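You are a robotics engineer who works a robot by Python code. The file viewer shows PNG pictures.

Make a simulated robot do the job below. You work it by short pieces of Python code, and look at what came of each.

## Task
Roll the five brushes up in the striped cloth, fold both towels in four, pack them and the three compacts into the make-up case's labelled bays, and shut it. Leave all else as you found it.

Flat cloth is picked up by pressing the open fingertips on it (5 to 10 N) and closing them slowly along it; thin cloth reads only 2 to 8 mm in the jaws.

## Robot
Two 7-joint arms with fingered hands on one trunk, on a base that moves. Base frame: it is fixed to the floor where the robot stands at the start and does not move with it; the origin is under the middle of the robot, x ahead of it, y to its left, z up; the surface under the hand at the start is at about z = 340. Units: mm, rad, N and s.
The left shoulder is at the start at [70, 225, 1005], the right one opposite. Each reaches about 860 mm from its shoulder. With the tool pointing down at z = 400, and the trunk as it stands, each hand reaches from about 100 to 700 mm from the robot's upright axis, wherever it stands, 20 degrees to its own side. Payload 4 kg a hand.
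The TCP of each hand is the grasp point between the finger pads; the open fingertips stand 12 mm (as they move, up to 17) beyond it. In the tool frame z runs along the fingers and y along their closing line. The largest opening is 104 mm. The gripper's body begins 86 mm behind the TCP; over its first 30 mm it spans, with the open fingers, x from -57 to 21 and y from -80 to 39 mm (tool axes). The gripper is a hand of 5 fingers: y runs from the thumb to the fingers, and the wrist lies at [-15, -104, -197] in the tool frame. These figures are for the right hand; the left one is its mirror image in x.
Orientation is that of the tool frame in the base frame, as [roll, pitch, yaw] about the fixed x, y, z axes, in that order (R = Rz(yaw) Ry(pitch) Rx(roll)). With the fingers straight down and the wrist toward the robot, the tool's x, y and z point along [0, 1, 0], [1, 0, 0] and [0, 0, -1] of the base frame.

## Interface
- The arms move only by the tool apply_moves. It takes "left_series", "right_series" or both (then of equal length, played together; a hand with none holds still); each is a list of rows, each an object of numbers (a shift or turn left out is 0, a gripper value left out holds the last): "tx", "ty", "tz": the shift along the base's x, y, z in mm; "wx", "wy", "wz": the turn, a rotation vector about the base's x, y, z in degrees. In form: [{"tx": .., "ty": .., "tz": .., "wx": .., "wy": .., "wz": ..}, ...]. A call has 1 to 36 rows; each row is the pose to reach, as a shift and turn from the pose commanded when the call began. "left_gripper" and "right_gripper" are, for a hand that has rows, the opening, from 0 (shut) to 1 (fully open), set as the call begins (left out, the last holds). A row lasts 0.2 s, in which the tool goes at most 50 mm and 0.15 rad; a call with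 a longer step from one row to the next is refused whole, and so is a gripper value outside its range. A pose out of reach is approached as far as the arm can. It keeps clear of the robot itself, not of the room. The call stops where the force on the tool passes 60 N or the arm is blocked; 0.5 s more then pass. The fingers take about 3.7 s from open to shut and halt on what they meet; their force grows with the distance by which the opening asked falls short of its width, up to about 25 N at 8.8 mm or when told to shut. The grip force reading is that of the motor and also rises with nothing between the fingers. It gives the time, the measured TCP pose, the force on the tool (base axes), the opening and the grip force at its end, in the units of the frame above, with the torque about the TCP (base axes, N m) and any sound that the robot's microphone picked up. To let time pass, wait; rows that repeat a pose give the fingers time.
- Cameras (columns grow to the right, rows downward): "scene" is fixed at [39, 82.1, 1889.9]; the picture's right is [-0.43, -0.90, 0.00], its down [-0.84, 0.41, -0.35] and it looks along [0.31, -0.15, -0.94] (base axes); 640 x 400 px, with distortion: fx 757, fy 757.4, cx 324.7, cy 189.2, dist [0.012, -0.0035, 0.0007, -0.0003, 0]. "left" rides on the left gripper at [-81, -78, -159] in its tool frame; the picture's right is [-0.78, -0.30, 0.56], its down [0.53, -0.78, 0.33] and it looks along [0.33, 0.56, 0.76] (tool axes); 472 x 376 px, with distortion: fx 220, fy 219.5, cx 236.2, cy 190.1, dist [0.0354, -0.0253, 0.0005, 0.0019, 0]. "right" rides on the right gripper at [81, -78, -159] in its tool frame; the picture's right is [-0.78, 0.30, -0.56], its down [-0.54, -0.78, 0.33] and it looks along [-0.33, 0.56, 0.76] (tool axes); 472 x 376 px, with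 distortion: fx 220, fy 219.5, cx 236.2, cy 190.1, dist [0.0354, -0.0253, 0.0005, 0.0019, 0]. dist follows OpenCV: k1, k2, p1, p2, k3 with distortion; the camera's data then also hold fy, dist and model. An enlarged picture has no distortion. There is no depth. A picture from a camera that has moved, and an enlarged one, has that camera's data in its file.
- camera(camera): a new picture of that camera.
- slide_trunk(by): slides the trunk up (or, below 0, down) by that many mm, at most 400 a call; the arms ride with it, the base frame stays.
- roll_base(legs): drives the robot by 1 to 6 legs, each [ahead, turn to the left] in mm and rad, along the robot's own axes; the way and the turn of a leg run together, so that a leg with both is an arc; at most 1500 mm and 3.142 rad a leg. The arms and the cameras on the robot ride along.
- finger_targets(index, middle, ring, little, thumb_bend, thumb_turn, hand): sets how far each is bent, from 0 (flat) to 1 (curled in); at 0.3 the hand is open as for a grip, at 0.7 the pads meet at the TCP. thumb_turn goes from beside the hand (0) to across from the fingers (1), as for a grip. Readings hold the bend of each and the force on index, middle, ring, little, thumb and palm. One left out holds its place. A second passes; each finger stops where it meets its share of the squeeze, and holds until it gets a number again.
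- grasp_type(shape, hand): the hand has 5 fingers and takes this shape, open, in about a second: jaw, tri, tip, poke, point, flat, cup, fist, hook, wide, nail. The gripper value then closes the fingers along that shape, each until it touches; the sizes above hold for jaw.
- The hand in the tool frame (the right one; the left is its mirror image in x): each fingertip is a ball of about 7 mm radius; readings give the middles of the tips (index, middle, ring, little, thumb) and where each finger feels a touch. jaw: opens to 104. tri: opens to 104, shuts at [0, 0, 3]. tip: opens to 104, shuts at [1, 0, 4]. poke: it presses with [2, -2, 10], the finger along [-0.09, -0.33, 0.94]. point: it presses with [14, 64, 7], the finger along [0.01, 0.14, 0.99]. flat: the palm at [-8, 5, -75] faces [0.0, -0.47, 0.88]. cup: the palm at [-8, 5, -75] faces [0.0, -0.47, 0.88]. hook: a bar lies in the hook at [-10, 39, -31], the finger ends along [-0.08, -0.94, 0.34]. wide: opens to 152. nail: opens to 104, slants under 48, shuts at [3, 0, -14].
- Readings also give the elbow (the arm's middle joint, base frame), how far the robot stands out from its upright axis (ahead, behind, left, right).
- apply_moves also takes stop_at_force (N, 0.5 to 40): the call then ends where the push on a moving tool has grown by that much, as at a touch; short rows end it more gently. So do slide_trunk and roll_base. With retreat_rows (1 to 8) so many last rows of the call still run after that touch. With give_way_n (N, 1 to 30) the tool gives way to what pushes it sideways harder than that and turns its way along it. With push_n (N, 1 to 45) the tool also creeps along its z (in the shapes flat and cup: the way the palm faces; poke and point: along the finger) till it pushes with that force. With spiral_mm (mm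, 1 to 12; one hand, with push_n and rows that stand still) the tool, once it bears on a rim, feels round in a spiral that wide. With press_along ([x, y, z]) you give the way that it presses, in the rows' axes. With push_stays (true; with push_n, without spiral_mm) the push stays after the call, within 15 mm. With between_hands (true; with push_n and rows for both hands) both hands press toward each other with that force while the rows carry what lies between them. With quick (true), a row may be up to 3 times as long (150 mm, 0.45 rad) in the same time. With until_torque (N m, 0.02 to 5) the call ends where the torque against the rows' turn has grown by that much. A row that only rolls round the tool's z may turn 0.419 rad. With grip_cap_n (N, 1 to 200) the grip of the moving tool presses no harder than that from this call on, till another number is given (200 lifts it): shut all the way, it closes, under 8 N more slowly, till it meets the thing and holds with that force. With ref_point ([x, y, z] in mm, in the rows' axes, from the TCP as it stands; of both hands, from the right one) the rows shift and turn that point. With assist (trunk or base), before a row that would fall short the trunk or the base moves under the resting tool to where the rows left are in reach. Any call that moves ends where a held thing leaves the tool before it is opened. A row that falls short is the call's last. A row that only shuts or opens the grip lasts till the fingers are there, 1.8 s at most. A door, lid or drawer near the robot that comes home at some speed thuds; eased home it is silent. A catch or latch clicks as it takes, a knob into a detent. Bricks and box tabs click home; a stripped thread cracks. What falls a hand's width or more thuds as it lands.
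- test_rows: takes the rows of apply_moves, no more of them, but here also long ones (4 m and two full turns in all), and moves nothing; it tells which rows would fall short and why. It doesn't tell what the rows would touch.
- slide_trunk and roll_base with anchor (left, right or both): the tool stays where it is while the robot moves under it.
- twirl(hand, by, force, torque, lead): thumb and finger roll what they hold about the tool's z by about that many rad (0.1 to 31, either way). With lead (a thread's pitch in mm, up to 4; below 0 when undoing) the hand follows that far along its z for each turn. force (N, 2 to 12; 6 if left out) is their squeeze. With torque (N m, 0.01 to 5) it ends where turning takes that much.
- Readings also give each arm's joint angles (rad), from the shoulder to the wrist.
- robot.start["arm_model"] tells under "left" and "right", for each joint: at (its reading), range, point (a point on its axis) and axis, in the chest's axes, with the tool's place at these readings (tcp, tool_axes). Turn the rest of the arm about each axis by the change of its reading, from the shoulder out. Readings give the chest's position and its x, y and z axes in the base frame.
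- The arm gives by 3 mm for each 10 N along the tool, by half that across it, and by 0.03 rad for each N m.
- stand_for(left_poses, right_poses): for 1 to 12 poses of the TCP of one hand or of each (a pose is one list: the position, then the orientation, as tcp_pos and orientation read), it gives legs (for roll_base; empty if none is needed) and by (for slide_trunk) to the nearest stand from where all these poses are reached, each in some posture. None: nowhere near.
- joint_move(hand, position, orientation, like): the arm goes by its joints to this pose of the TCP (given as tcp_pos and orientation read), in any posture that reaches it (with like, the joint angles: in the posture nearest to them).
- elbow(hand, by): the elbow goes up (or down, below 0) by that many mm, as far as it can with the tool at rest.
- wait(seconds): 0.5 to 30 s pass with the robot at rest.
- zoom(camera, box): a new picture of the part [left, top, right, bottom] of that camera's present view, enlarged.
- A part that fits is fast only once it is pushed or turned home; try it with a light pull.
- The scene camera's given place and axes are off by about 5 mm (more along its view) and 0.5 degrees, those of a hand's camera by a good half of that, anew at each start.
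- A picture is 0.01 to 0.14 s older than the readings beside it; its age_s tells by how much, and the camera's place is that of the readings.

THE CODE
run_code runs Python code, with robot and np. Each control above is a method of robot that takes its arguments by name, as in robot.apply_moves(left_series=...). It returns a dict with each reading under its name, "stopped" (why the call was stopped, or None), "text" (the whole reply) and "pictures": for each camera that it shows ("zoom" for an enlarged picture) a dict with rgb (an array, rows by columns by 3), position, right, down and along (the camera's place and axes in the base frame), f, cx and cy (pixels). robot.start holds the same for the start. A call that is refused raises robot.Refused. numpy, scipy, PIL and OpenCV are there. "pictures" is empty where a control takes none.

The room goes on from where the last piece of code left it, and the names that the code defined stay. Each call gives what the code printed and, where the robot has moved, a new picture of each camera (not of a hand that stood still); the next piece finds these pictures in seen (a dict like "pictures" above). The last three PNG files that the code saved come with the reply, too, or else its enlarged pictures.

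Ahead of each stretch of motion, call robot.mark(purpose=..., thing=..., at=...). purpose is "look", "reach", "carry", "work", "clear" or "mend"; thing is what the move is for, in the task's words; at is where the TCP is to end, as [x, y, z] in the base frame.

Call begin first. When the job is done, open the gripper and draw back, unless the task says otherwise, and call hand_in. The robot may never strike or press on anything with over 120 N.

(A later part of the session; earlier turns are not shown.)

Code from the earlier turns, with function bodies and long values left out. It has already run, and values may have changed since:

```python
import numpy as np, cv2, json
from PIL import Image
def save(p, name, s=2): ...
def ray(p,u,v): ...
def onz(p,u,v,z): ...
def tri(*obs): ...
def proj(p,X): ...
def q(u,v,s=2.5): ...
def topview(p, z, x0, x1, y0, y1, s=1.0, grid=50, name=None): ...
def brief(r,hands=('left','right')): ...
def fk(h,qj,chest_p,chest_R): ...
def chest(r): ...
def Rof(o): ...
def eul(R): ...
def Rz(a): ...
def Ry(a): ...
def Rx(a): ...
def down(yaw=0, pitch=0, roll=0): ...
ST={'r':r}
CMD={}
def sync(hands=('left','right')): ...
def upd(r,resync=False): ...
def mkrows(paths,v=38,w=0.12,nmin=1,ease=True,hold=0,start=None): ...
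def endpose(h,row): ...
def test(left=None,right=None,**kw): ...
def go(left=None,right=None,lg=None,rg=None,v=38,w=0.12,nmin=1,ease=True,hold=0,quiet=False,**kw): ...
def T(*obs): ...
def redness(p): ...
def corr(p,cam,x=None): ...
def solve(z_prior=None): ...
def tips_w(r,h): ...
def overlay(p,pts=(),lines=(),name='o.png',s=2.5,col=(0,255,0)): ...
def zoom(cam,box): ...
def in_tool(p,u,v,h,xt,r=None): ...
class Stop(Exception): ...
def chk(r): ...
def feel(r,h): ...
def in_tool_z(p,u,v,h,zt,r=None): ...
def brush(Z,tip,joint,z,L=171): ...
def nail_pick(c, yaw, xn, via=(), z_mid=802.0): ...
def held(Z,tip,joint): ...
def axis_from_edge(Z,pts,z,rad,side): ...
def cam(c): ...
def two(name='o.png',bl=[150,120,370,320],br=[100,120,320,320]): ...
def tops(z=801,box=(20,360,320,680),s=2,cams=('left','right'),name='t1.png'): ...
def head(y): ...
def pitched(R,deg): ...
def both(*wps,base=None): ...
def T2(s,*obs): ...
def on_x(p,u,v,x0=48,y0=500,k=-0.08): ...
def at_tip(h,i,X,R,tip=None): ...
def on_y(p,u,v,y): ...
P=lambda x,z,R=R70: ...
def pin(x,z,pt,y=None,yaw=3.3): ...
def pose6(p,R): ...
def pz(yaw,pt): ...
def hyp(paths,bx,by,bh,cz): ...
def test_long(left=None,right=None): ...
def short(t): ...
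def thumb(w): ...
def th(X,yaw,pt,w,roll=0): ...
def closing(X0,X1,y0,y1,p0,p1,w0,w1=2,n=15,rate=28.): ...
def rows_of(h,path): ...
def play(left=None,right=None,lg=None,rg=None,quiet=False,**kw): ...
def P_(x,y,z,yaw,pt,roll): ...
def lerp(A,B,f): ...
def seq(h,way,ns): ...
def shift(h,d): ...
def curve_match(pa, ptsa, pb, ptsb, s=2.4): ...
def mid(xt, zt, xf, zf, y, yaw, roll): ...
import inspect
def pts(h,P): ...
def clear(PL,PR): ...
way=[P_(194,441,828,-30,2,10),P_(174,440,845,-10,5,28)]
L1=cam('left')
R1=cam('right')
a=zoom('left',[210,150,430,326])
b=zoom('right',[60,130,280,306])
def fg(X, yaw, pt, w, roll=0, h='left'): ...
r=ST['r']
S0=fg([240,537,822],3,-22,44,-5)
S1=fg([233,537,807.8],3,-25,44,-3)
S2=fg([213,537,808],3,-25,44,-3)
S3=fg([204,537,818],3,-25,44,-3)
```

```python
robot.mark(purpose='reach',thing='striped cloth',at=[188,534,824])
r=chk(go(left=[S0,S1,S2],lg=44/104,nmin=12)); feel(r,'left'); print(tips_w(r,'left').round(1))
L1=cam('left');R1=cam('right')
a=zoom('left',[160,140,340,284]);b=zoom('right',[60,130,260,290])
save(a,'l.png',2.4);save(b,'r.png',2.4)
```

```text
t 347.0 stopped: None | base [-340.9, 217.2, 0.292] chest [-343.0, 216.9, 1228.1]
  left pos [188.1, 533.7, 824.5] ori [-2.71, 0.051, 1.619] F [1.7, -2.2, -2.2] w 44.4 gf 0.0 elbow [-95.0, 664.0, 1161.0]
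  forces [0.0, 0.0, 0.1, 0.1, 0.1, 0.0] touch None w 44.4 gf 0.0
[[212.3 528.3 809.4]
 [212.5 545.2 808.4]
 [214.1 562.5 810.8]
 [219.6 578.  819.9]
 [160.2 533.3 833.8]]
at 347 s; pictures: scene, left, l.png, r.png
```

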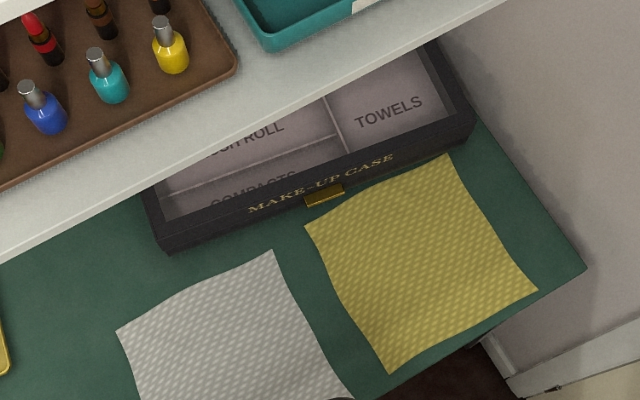

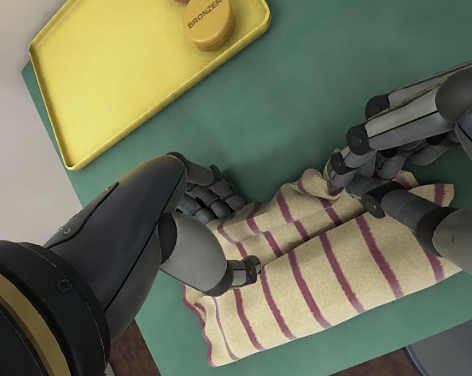

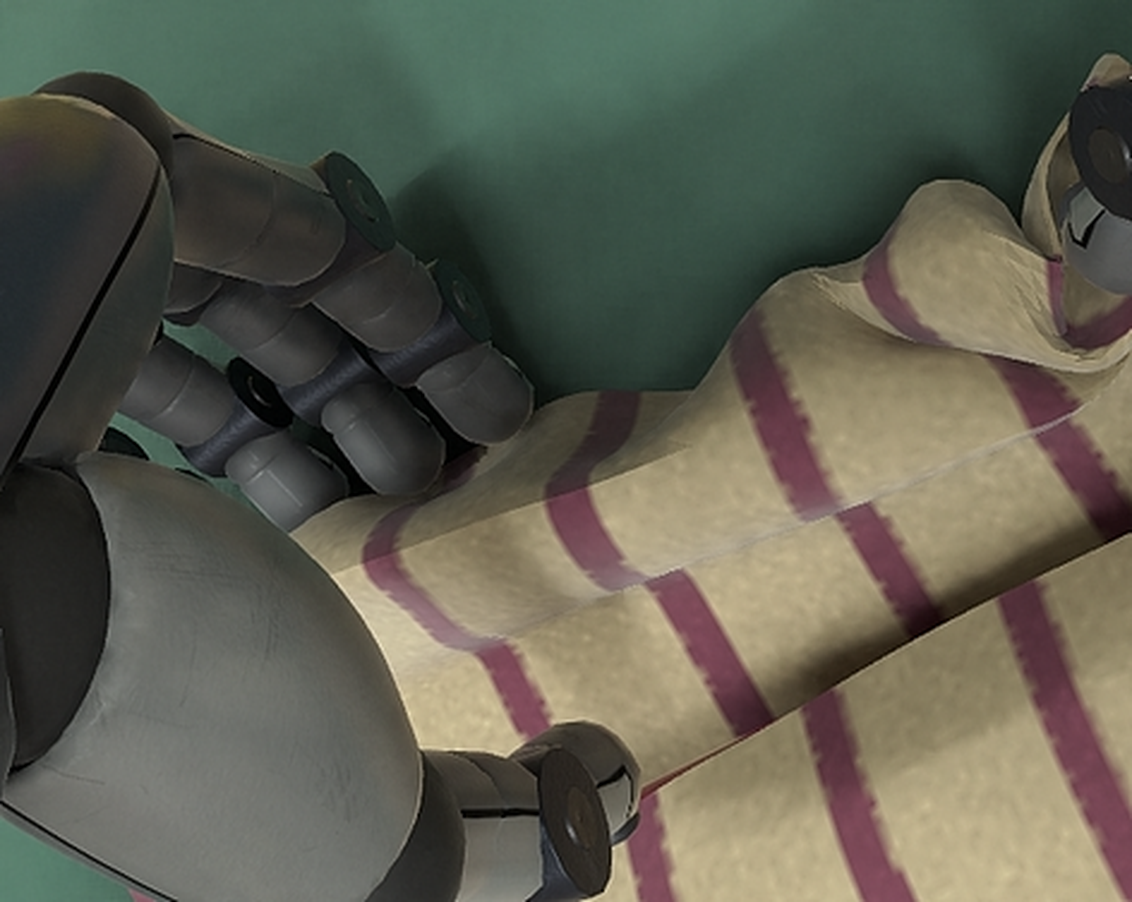

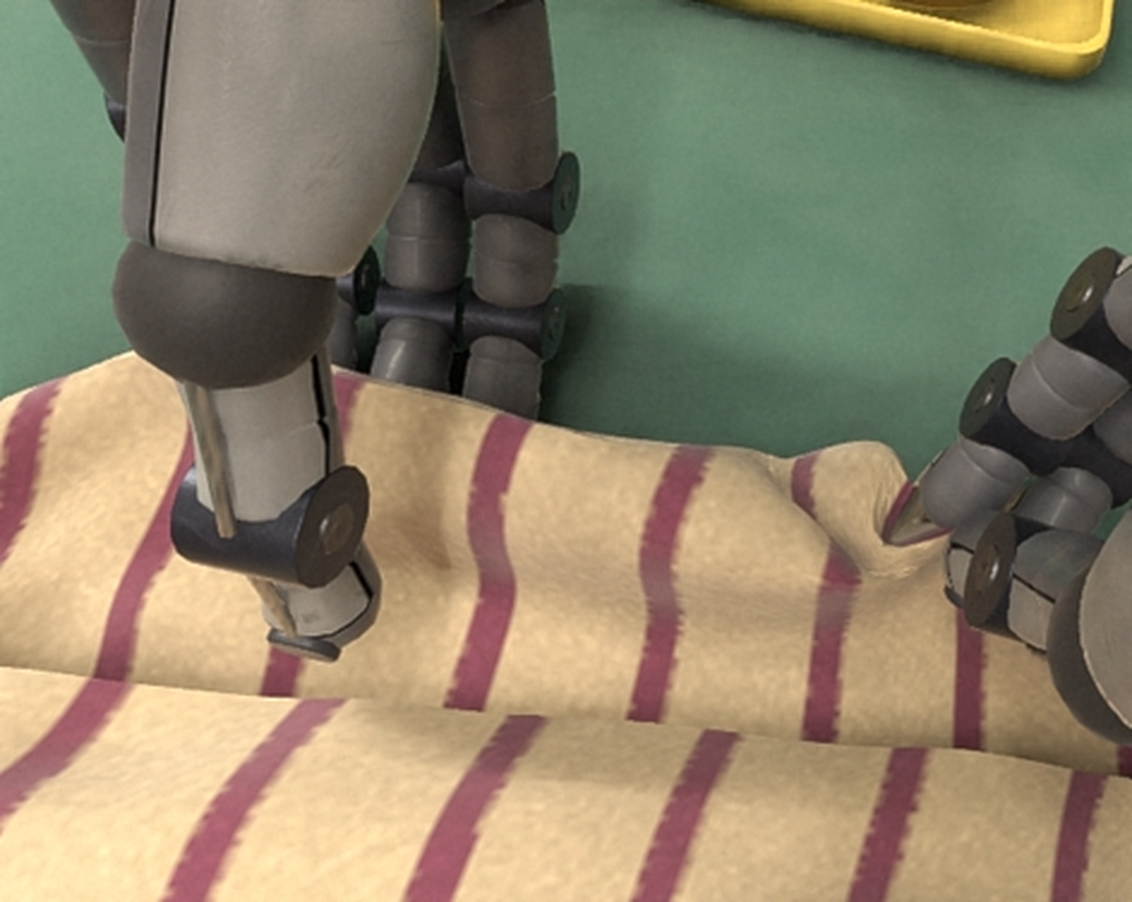

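```python
for n,p0,p1 in [('s4 crest',(562,487),(510,420)),('s5 crest',(380,553),(348,378)),('s3 crest',(752,345),(692,449)),('s4 knee',(625,580),(492,575))]:
    X,e=T2(2.4,(a,*p0),(b,*p1));print(n,X.round(1),e)
print(onz(a,*q(620,392,2.4),802),onz(a,*q(470,460,2.4),803),L1['position'])
```

```text
s4 crest [193.8 514.  833.7] [0.0, 0.0]
s5 crest [197.9 541.9 832.8] [0.2, 0.2]
s3 crest [198.3 485.2 825.5] [0.8, 0.8]
s4 knee [178.3 518.  809. ] [2.0, 2.0]
[203.3 508.7 802. ] [205.5 535.2 803. ] [ 187.5  458.3 1008.2]
at 347 s; pictures: none, as the robot has not moved
```

```python
robot.mark(purpose='work',thing='striped cloth',at=[193,534,824])
E=P_(193,534,824.5,3,-8,-6)
rows=[lerp(CMD['left'],E,min(1,(i+1)/5)) for i in range(9)]
r=play(left=rows,lg=0,grip_cap_n=14); feel(r,'left'); print(tips_w(r,'left').round(1))
L1=cam('left');R1=cam('right')
a=zoom('left',[160,140,340,284]);b=zoom('right',[60,130,260,290])
save(a,'l.png',2.4);save(b,'r.png',2.4)
```

```text
t 349.3 stopped: None | base [-340.9, 217.2, 0.292] chest [-343.0, 217.0, 1230.1]
  left pos [193.4, 533.8, 824.8] ori [-3.003, 0.105, 1.622] F [1.4, -3.6, 0.2] w 0.0 gf 2.8 elbow [-134.0, 701.0, 1159.0]
  forces [0.0, 0.0, 0.1, 0.0, 0.1, 0.0] touch None w 0.0 gf 2.8
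[[196.3 526.6 820.8]
 [193.  544.3 818.1]
 [192.1 562.2 821.4]
 [194.7 577.4 832.3]
 [183.3 533.4 822. ]]
at 350 s; pictures: scene, left, l.png, r.png
```

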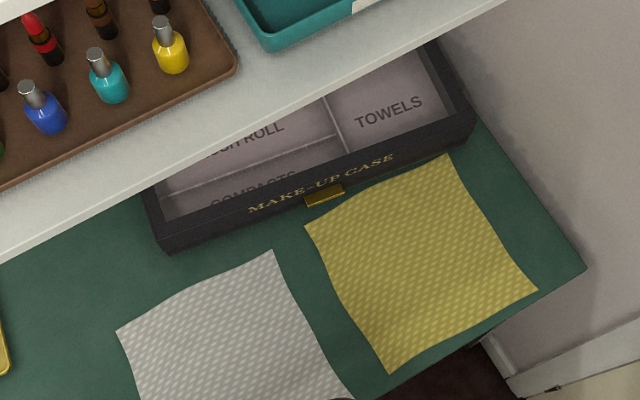

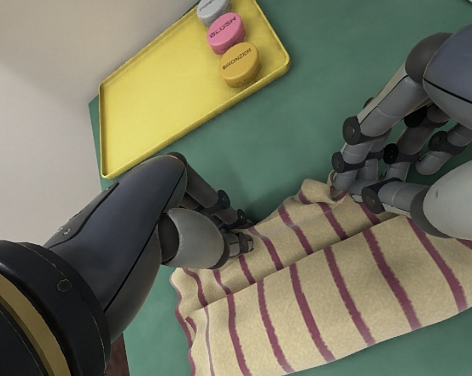

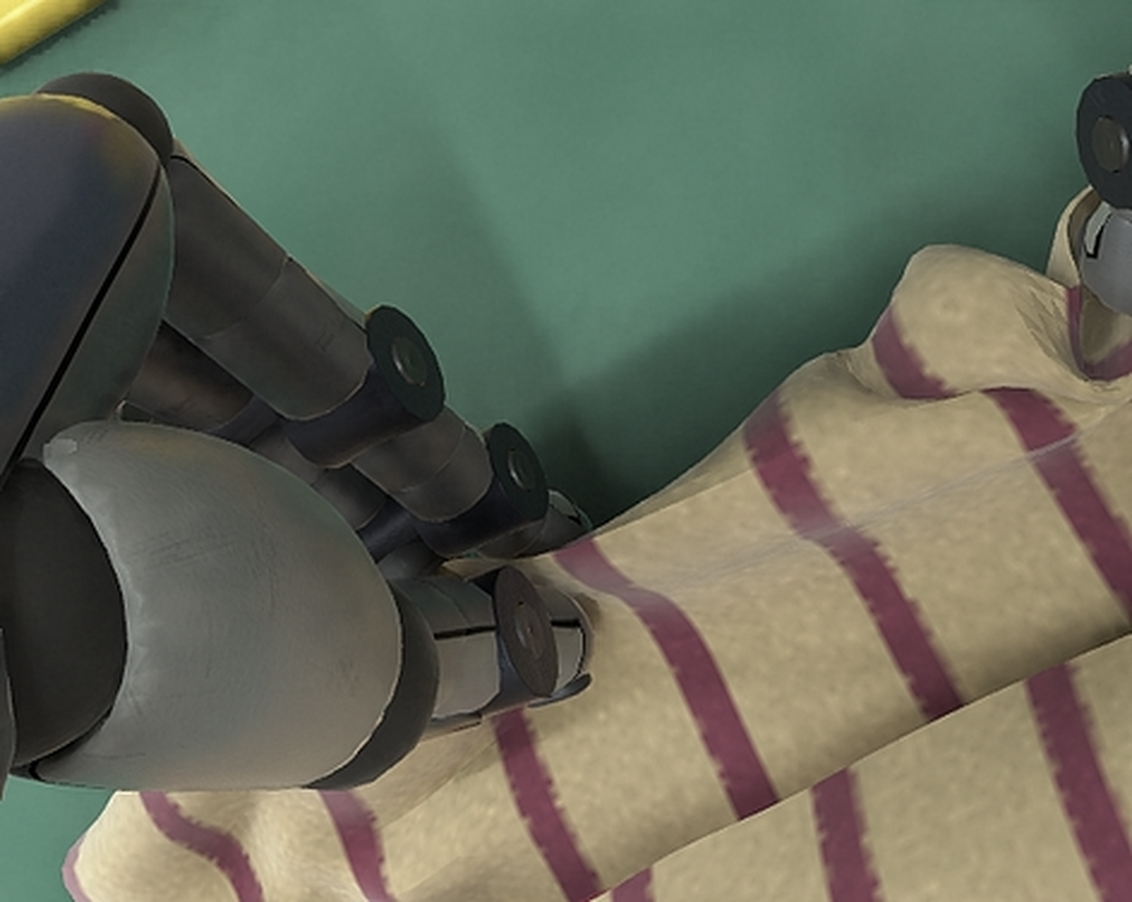

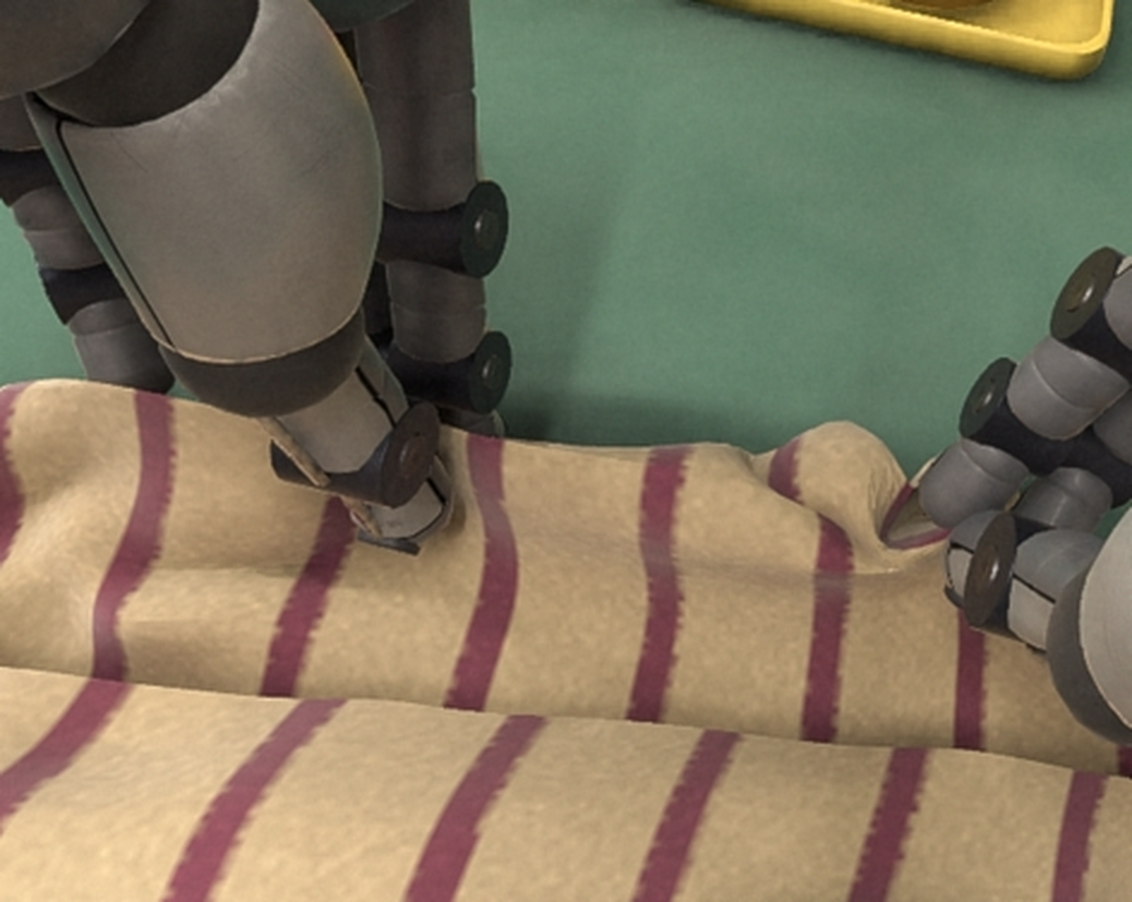

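```python
r=upd(robot.wait(seconds=0.5)); feel(r,'left'); print(r['left_bend'],tips_w(r,'left').round(1))
z1=zoom('left',[215,200,290,260]);save(z1,'z1.png',2.4)
z2=zoom('right',[95,185,175,249]);save(z2,'z2.png',2.4)
```

```text
forces [0.1, 0.0, 0.0, 0.0, 0.0, 0.0] touch None w 0.0 gf 14.7
[0.69, 0.72, 0.72, 0.72, 0.7, 1.0] [[194.3 521.9 821.7]
 [192.1 544.3 819.8]
 [192.1 562.1 821.5]
 [194.7 577.3 832.4]
 [184.5 531.6 822.2]]
at 351 s; pictures: scene, z1.png, z2.png
```

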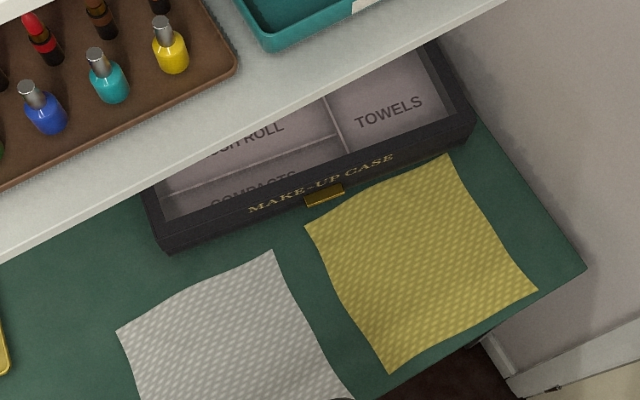

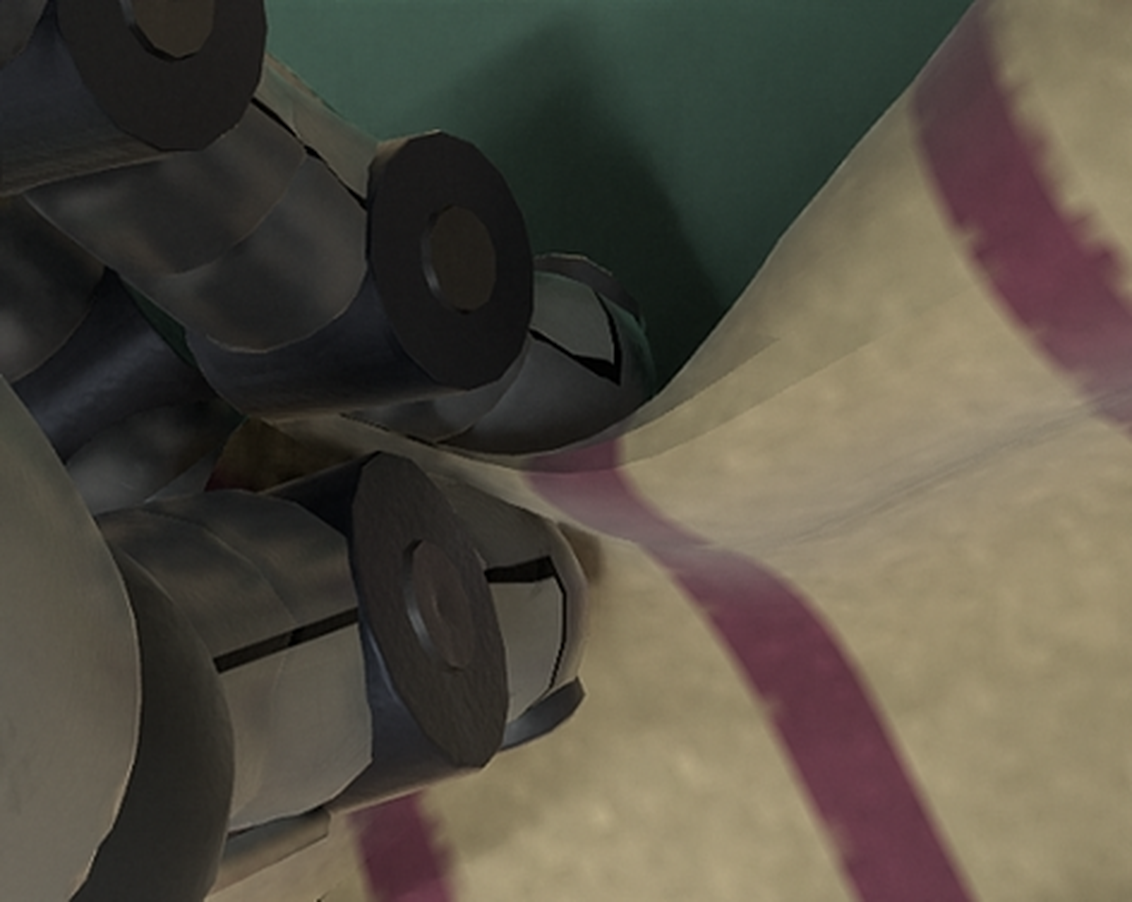

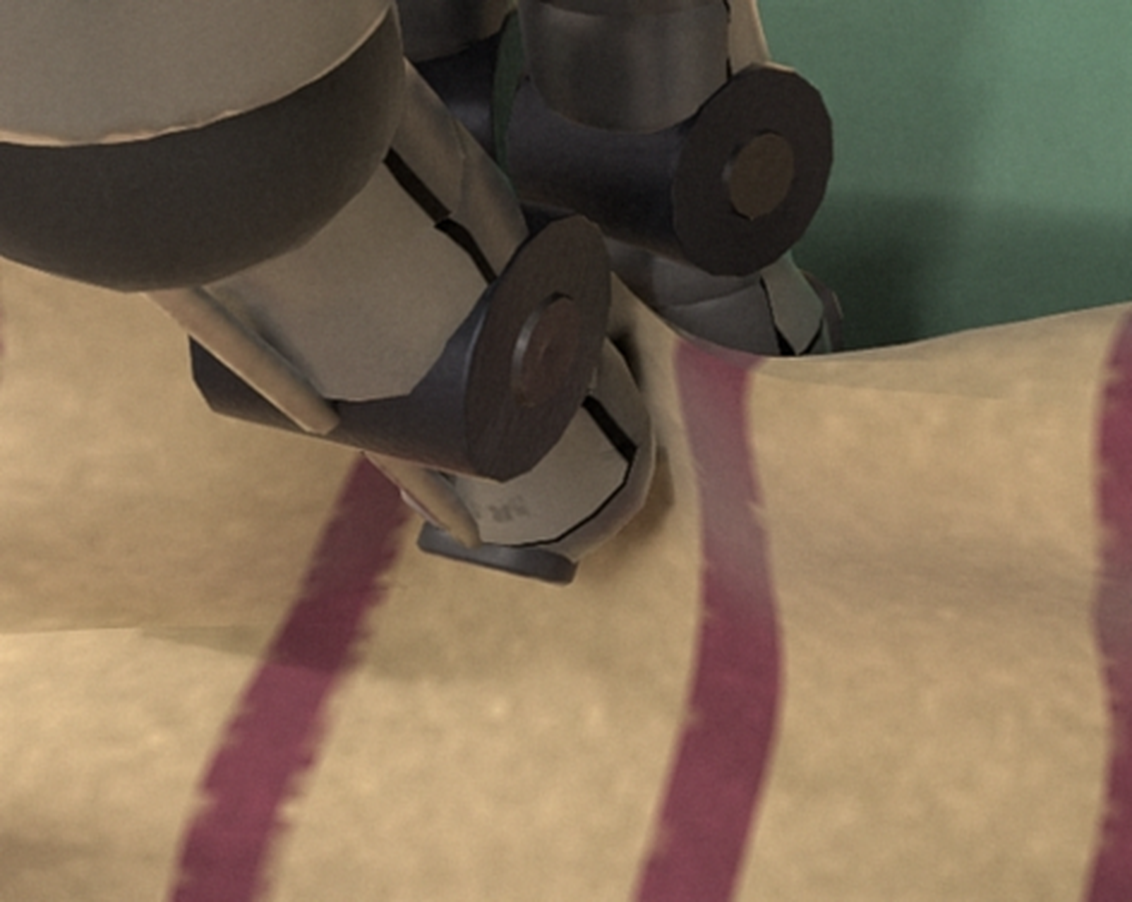

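```python
robot.mark(purpose='work',thing='striped cloth',at=[150,534,850])
wl=[P_(176,534,842,3,12,-9),P_(150,534,850,3,40,-12)]
wr=[P_(166,437,846,-6,8,28),P_(153,437,847,-2,12,28)]
print(clear(wl[-1],wr[-1]),test_long(left=wl,right=wr))
r=chk(go(left=wl,right=wr,nmin=9)); feel(r,'left');feel(r,'right'); print(tips_w(r,'left').round(1))
L1=cam('left');R1=cam('right')
save(np.hstack([L1['rgb'],R1['rgb']]),'a.png',2)
a=zoom('left',[190,150,410,326]);b=zoom('right',[60,150,280,326])
save(a,'l.png',2.4);save(b,'r.png',2.4)
```

```text
[(89, 'cam', 'cam'), (118, 'cam', 'mid'), (126, 'cam', 'wrist')] every row is in reach
t 353.1 stopped: None | base [-340.9, 217.2, 0.292] chest [-343.2, 217.1, 1229.3]
  left pos [149.8, 532.9, 850.5] ori [2.439, 0.207, 1.622] F [3.2, -4.6, 0.5] w 0.0 gf 13.9 elbow [-295.9, 720.0, 1040.0]
  right pos [155.2, 434.1, 844.0] ori [2.928, -0.484, 1.532] F [-0.1, -0.4, 0.7] w 2.4 gf 21.8 elbow [53.0, 43.0, 1034.0]
  forces [0.1, 0.0, 0.0, 0.0, 0.0, 0.1] touch None w 0.0 gf 13.9
  forces [0.0, 0.0, 0.0, 0.1, 0.0, 0.0] touch None w 2.4 gf 21.8
[[153.9 521.4 850.2]
 [151.7 543.2 845.1]
 [148.8 560.8 844.4]
 [140.9 576.3 852.2]
 [145.9 531.3 842.5]]
at 353 s; pictures: scene, right, left, a.png, l.png, r.png
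```

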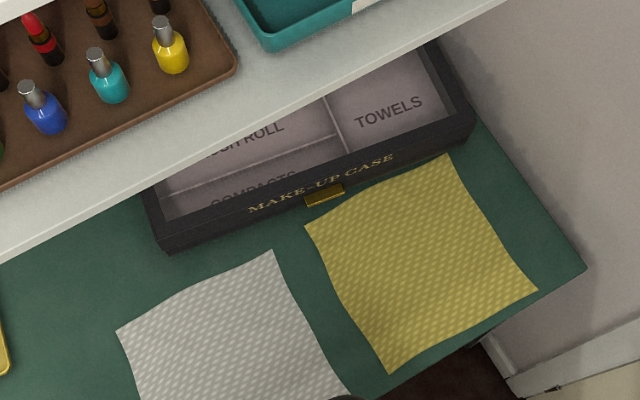

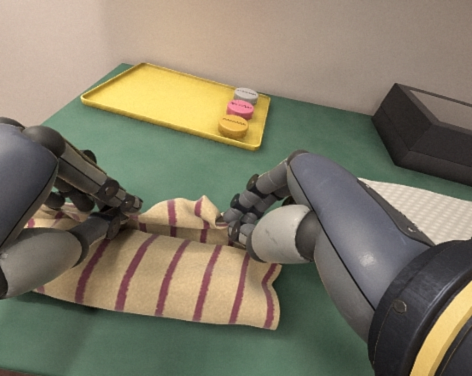

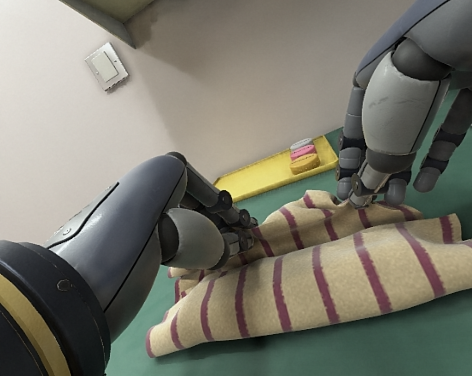

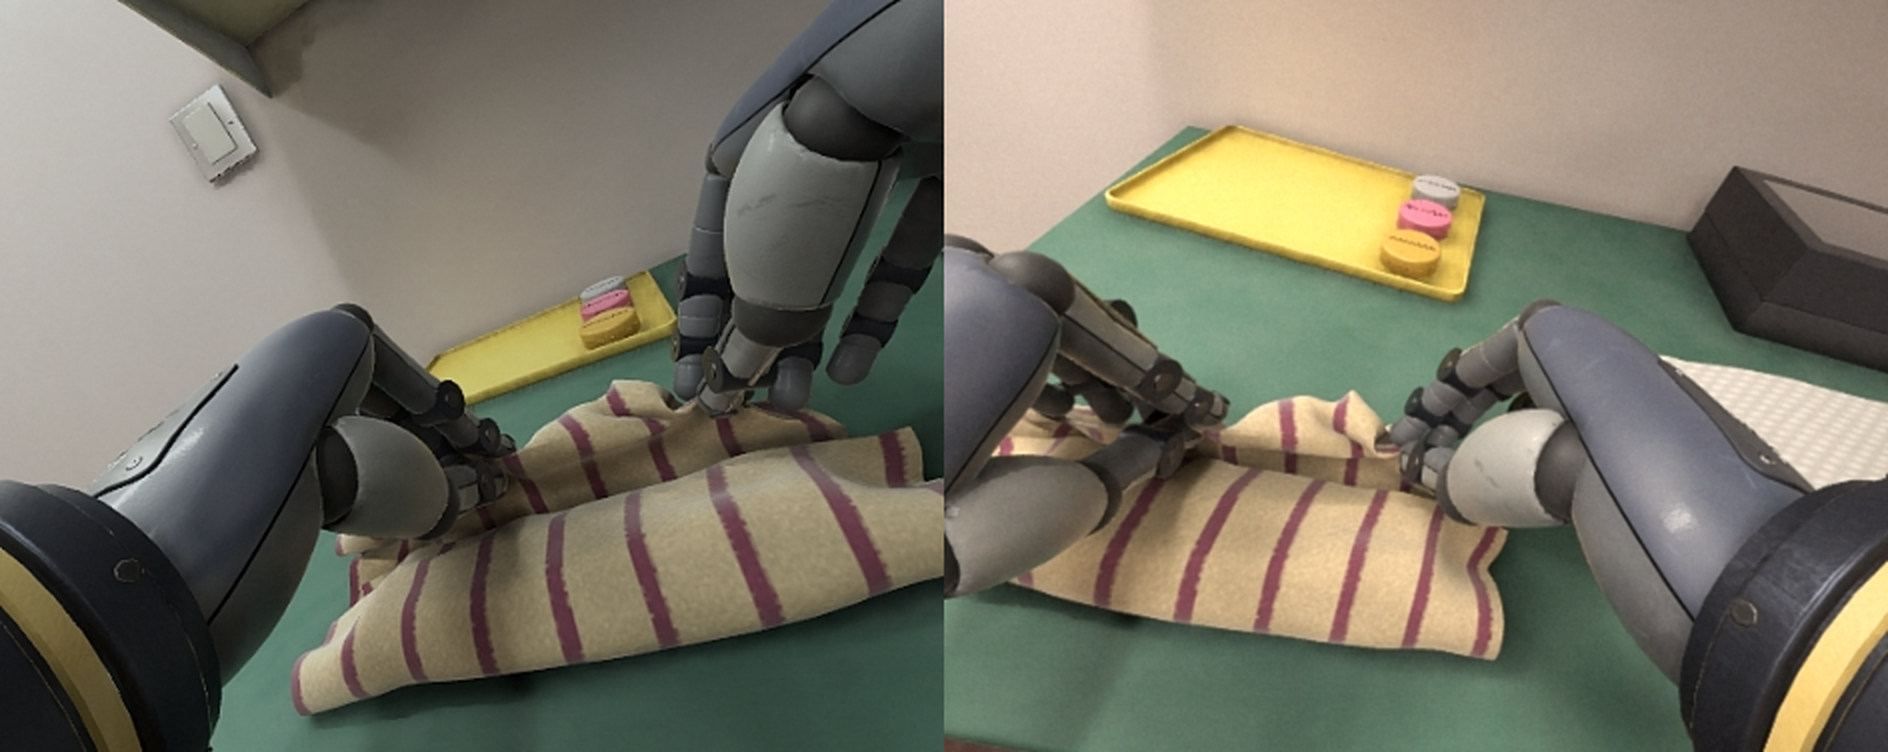

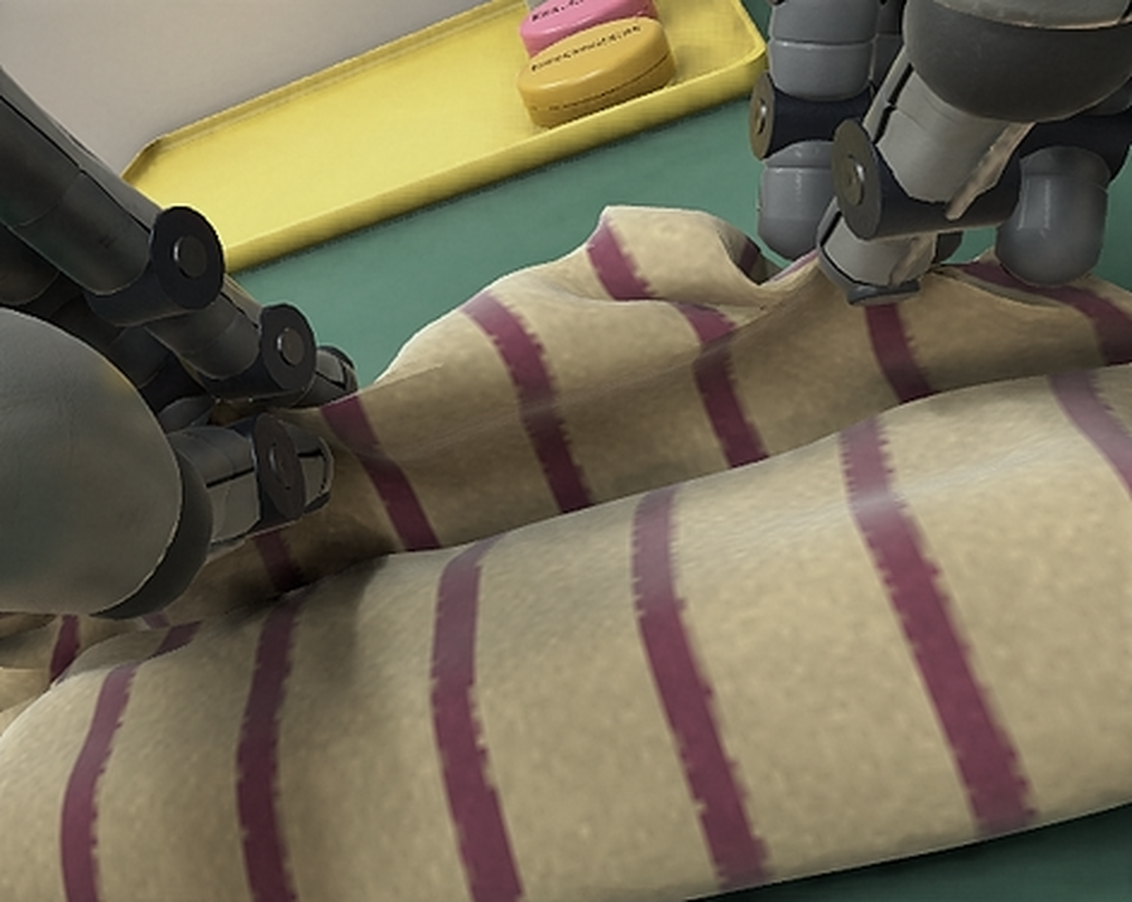

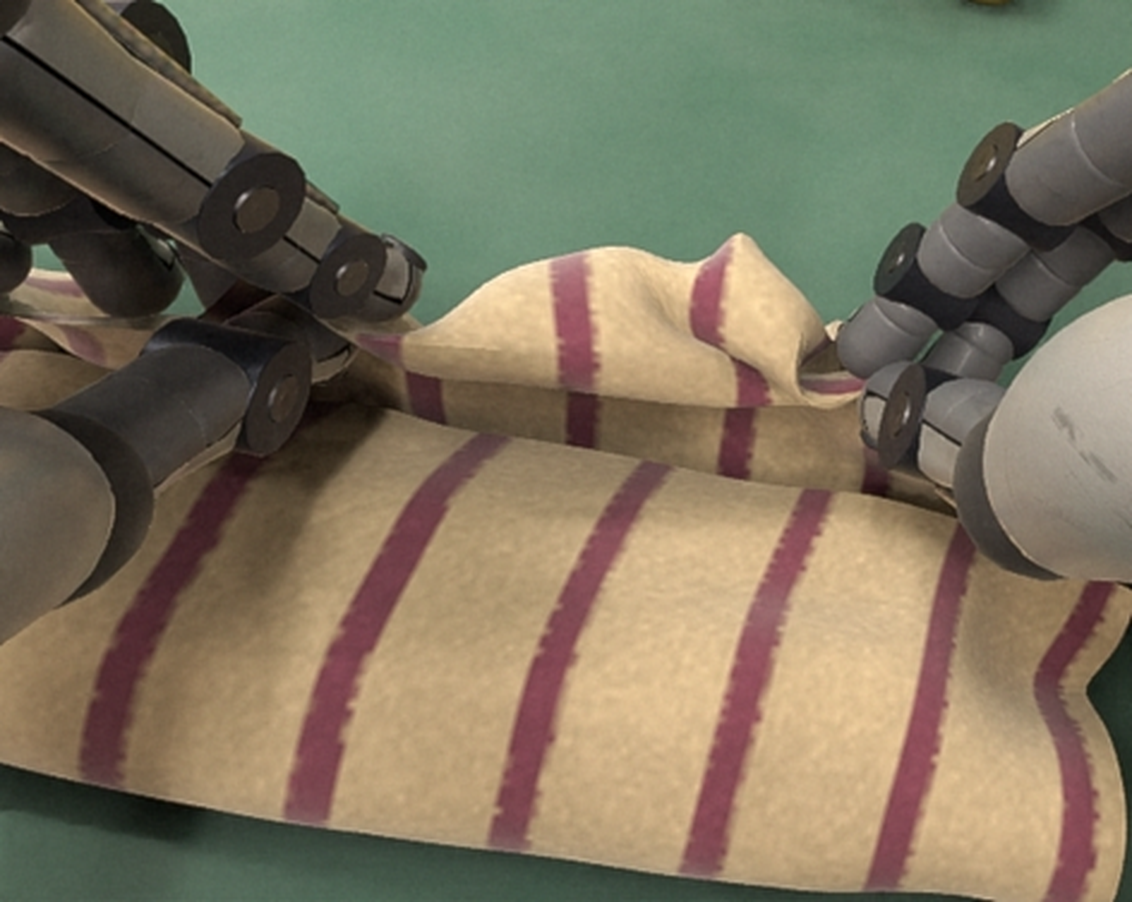

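```python
print(L1['position'],R1['position'])
for n,p0,p1 in [('s3 top',(480,300),(568,257)),('s2 top',(603,222),(728,243)),('s3 knee',(535,400),(580,390)),('s2 knee',(712,345),(748,405)),('s4 crest',(340,402),(375,340))]:
    X,e=T2(2.4,(a,*p0),(b,*p1));print(n,X.round(1),e)
try:
    print(curve_match(a,[(665,490),(652,550),(660,620),(690,720),(722,820),(745,885)],b,[(655,463),(615,520),(560,630),(525,740),(508,845)]))
    print(curve_match(a,[(485,540),(457,600),(452,690),(470,790),(495,900)],b,[(492,437),(430,490),(365,620),(325,720),(305,820)]))
    print(curve_match(a,[(862,420),(870,490),(905,570),(960,710),(1008,825)],b,[(818,492),(790,560),(750,670),(720,780),(700,872)]))
except Exception as e: print(e)
```

```text
[-11.1 456.7 938.4] [  45.   444.7 1002.7]
s3 top [167.1 491.6 850.3] [1.2, 1.2]
s2 top [176.8 467.3 851.8] [0.4, 0.4]
s3 knee [149.8 485.5 838.5] [0.4, 0.4]
s2 knee [156.5 457.7 834.6] [0.1, 0.1]
s4 crest [140.5 512.5 854.3] [0.3, 0.3]
[([155.0, 473.0, 811.0], 0.1), ([136.0, 477.0, 816.0], 0.0), ([133.0, 479.0, 805.0], 0.0), ([184.0, 491.0, 730.0], 0.0), ([261.0, 508.0, 605.0], 0.0), ([378.0, 533.0, 419.0], 0.0)]
[([148.0, 503.0, 817.0], 0.0), ([131.0, 507.0, 820.0], 0.0), ([97.0, 501.0, 835.0], 0.0), ([126.0, 518.0, 787.0], 0.0), ([179.0, 550.0, 692.0], 0.0)]
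[([93.0, 447.0, 861.0], 0.0), ([169.0, 442.0, 789.0], 0.0), ([99.0, 447.0, 836.0], 0.0), ([92.0, 447.0, 822.0], 0.0), ([94.0, 447.0, 802.0], 0.5)]
at 353 s; pictures: none, as the robot has not moved
```

```python
robot.mark(purpose='reach',thing='striped cloth',at=[195,455,858])
G0=fg([222,452,845],3,-22,44,16,'right')
wr=[shift('right',[2,0,1]),shift('right',[5,-2,3]),P_(168,430,858,0,5,26),P_(182,440,866,2,-10,20),G0]
print(G0[0],clear(CMD['left'],G0),test_long(right=wr))
rows=seq('right',wr,[2,2,2,3,3]); lrows=seq('left',[P_(145,533,849,3,42,-12)],[3]); lrows+= [lrows[-1]]*(len(rows)-3)
r=chk(play(left=lrows,right=rows,rg=44/104)); feel(r,'left')
L1=cam('left');R1=cam('right')
save(np.hstack([L1['rgb'],R1['rgb']]),'a.png',2)
a=zoom('left',[190,150,410,326]);b=zoom('right',[80,150,300,326])
save(a,'l.png',2.4);save(b,'r.png',2.4)
```

```text
[196.5 449.  859.8] [(200, 'body', 'cam'), (223, 'cam', 'cam'), (224, 'body', 'body')] every row is in reach
t 356.0 stopped: None | base [-340.9, 217.2, 0.292] chest [-342.9, 217.3, 1228.0]
  left pos [145.3, 532.5, 848.8] ori [2.404, 0.204, 1.625] F [2.7, -4.5, 0.3] w 0.0 gf 13.7 elbow [-303.0, 717.0, 1034.0]
  right pos [198.3, 446.2, 857.2] ori [-2.76, -0.276, 1.627] F [-2.1, -1.6, 1.2] w 44.2 gf 0.1 elbow [88.0, 74.0, 1099.0]
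  forces [0.0, 0.0, 0.0, 0.0, 0.0, 0.0] touch None w 0.0 gf 13.7
at 356 s; pictures: scene, right, left, a.png, l.png, r.png
```

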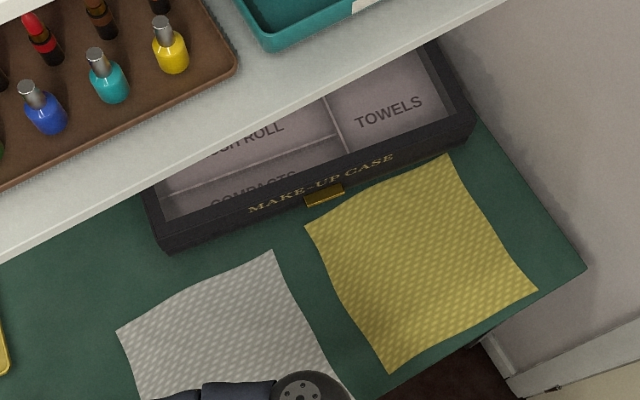

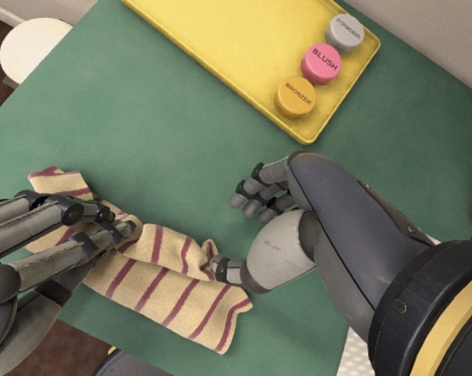

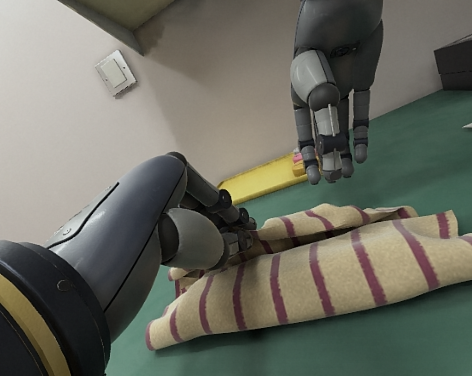

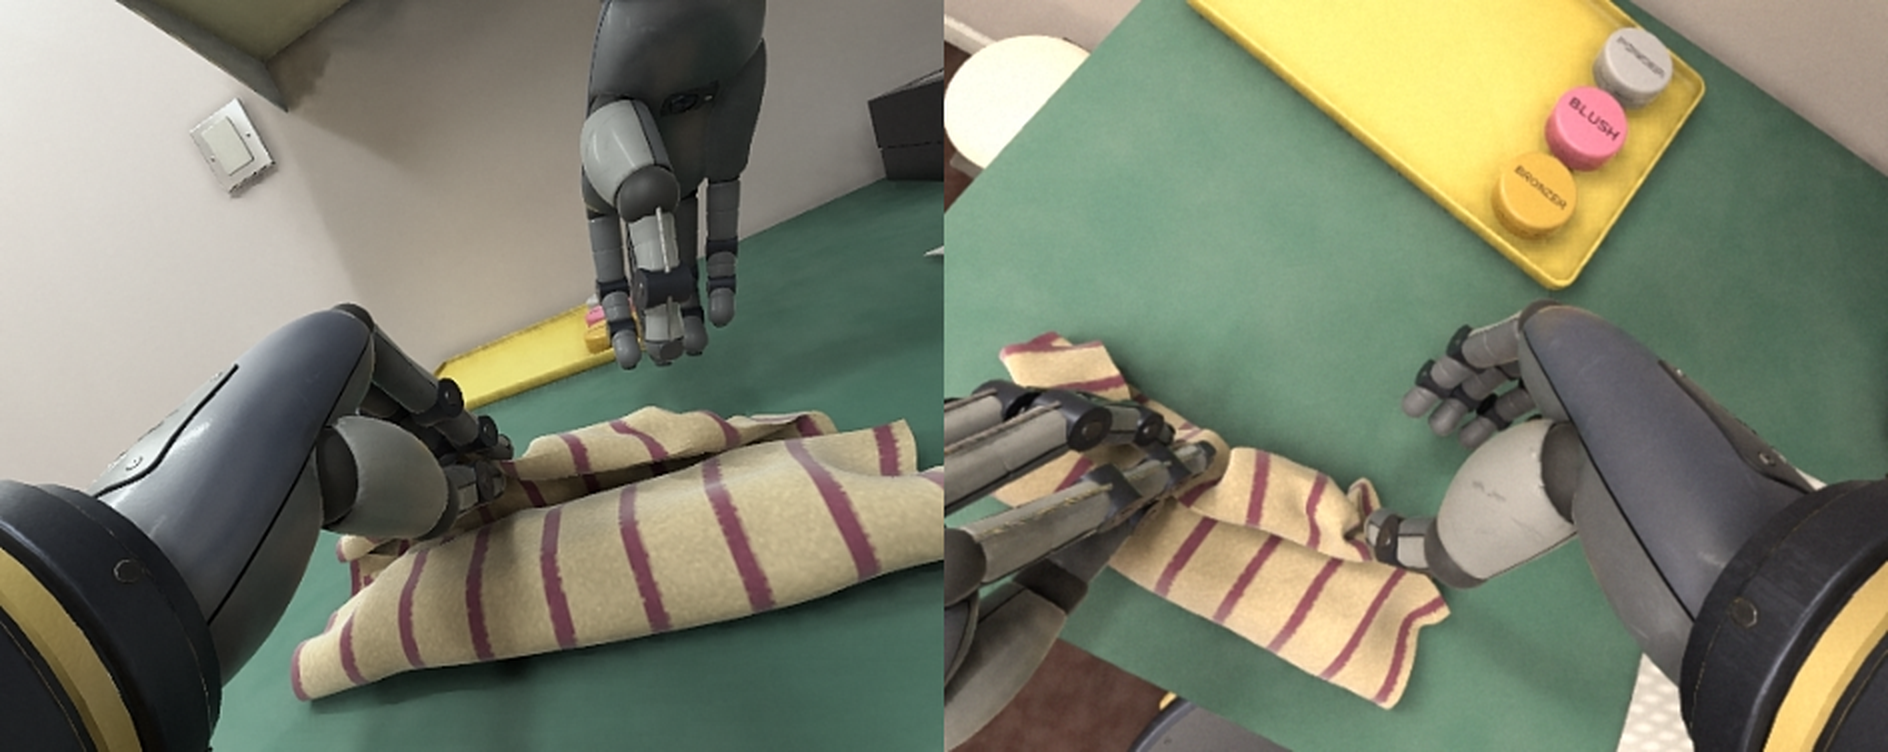

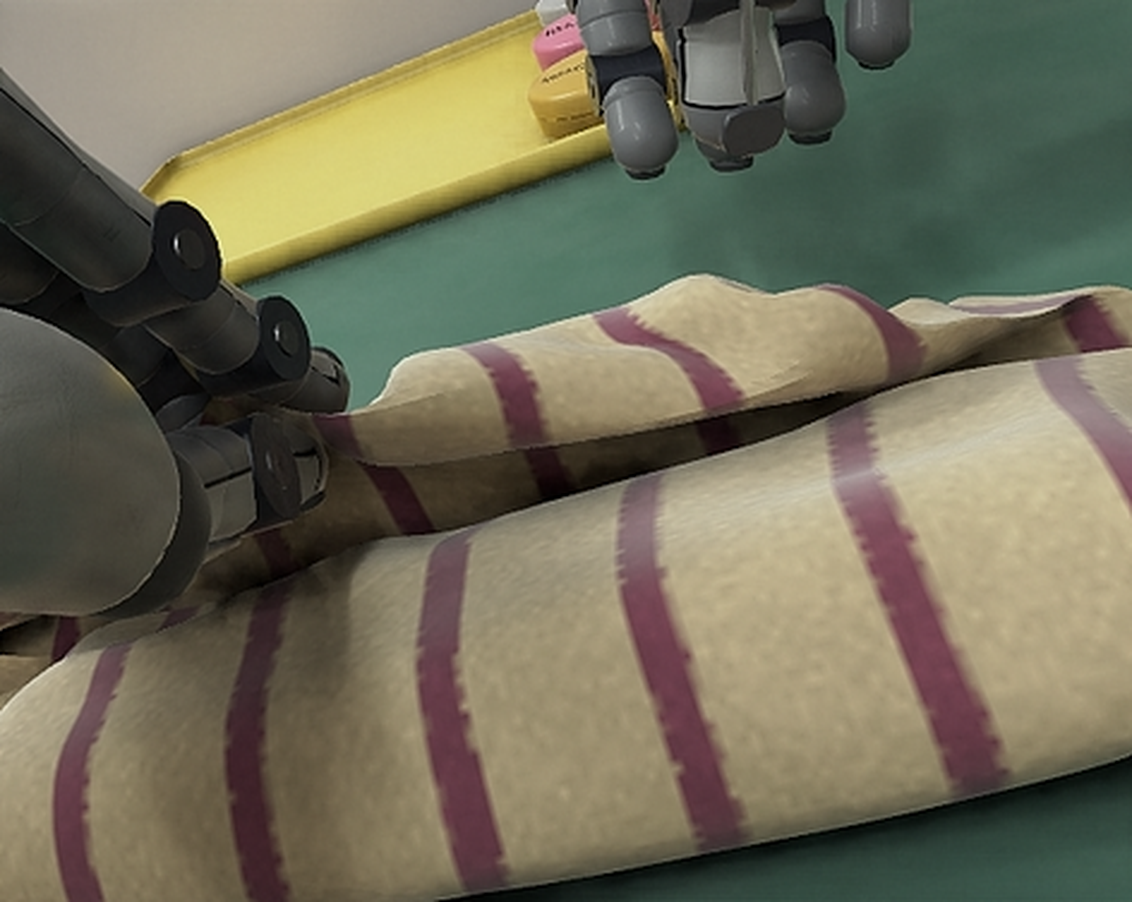

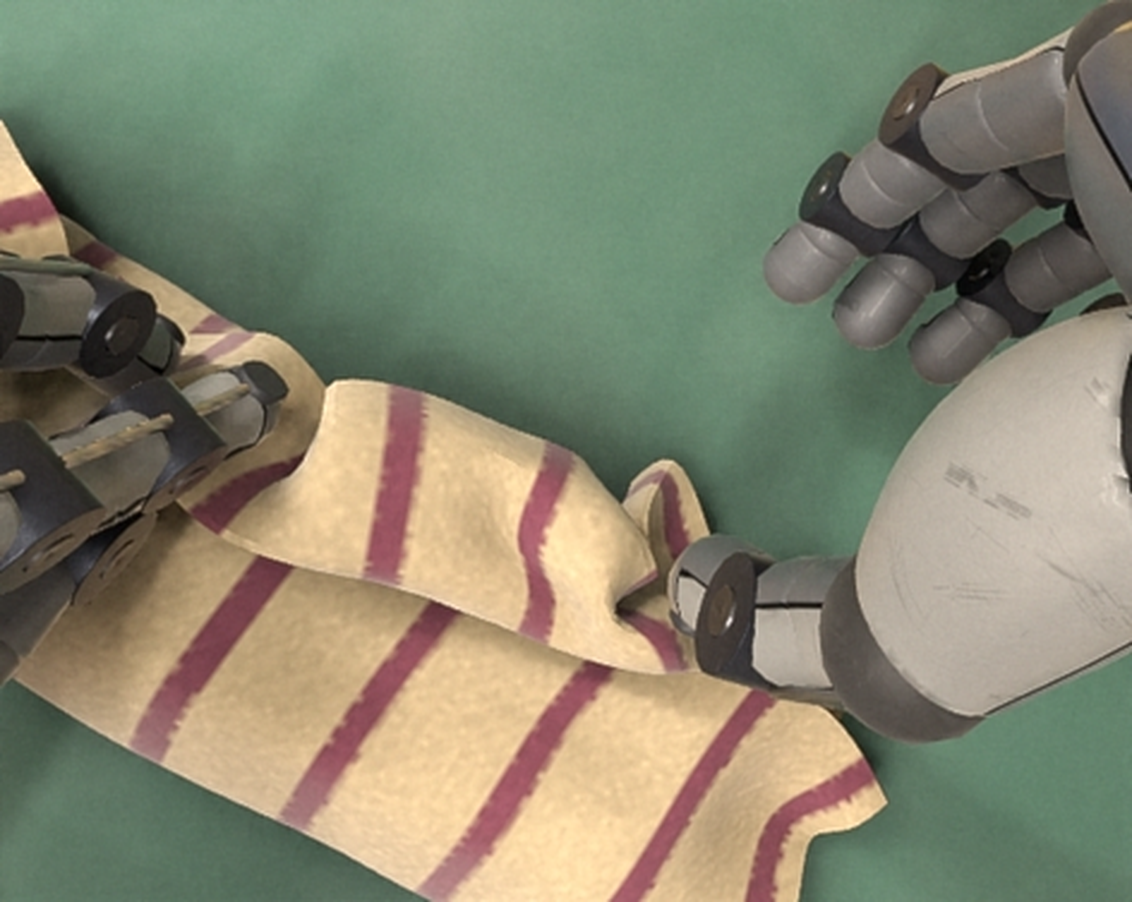

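```python
print(L1['position'],R1['position'])
for n,p0,p1 in [('s3 end',(482,345),(408,390)),('s2 end',(610,312),(558,447)),('s3 fold',(528,445),(383,578)),('s2 fold',(722,405),(535,638)),('s1 fold',(905,378),(672,668)),('peak',(697,275),(660,462)),('corner34',(400,360),(335,383))]:
    X,e=T2(2.4,(a,*p0),(b,*p1));print(n,X.round(1),e)
z2=zoom('right',[140,205,240,285]);save(z2,'z2.png',2.4)
Image.fromarray(topview(R1,825,60,240,360,660,4)).save('t1.png')
```

```text
[-18.  454.1 931. ] [ 182.4  473.5 1047.6]
s3 end [168.  497.7 838.6] [3.8, 3.8]
s2 end [173.  472.9 834.1] [1.5, 1.5]
s3 fold [138.8 487.3 834. ] [0.5, 0.5]
s2 fold [142.9 458.8 828.7] [0.0, 0.0]
s1 fold [149.8 433.1 820. ] [0.2, 0.2]
peak [180.4 456.4 832. ] [1.0, 1.0]
corner34 [162.8 509.5 843.4] [2.0, 2.0]
at 356 s; pictures: z2.png, t1.png
```

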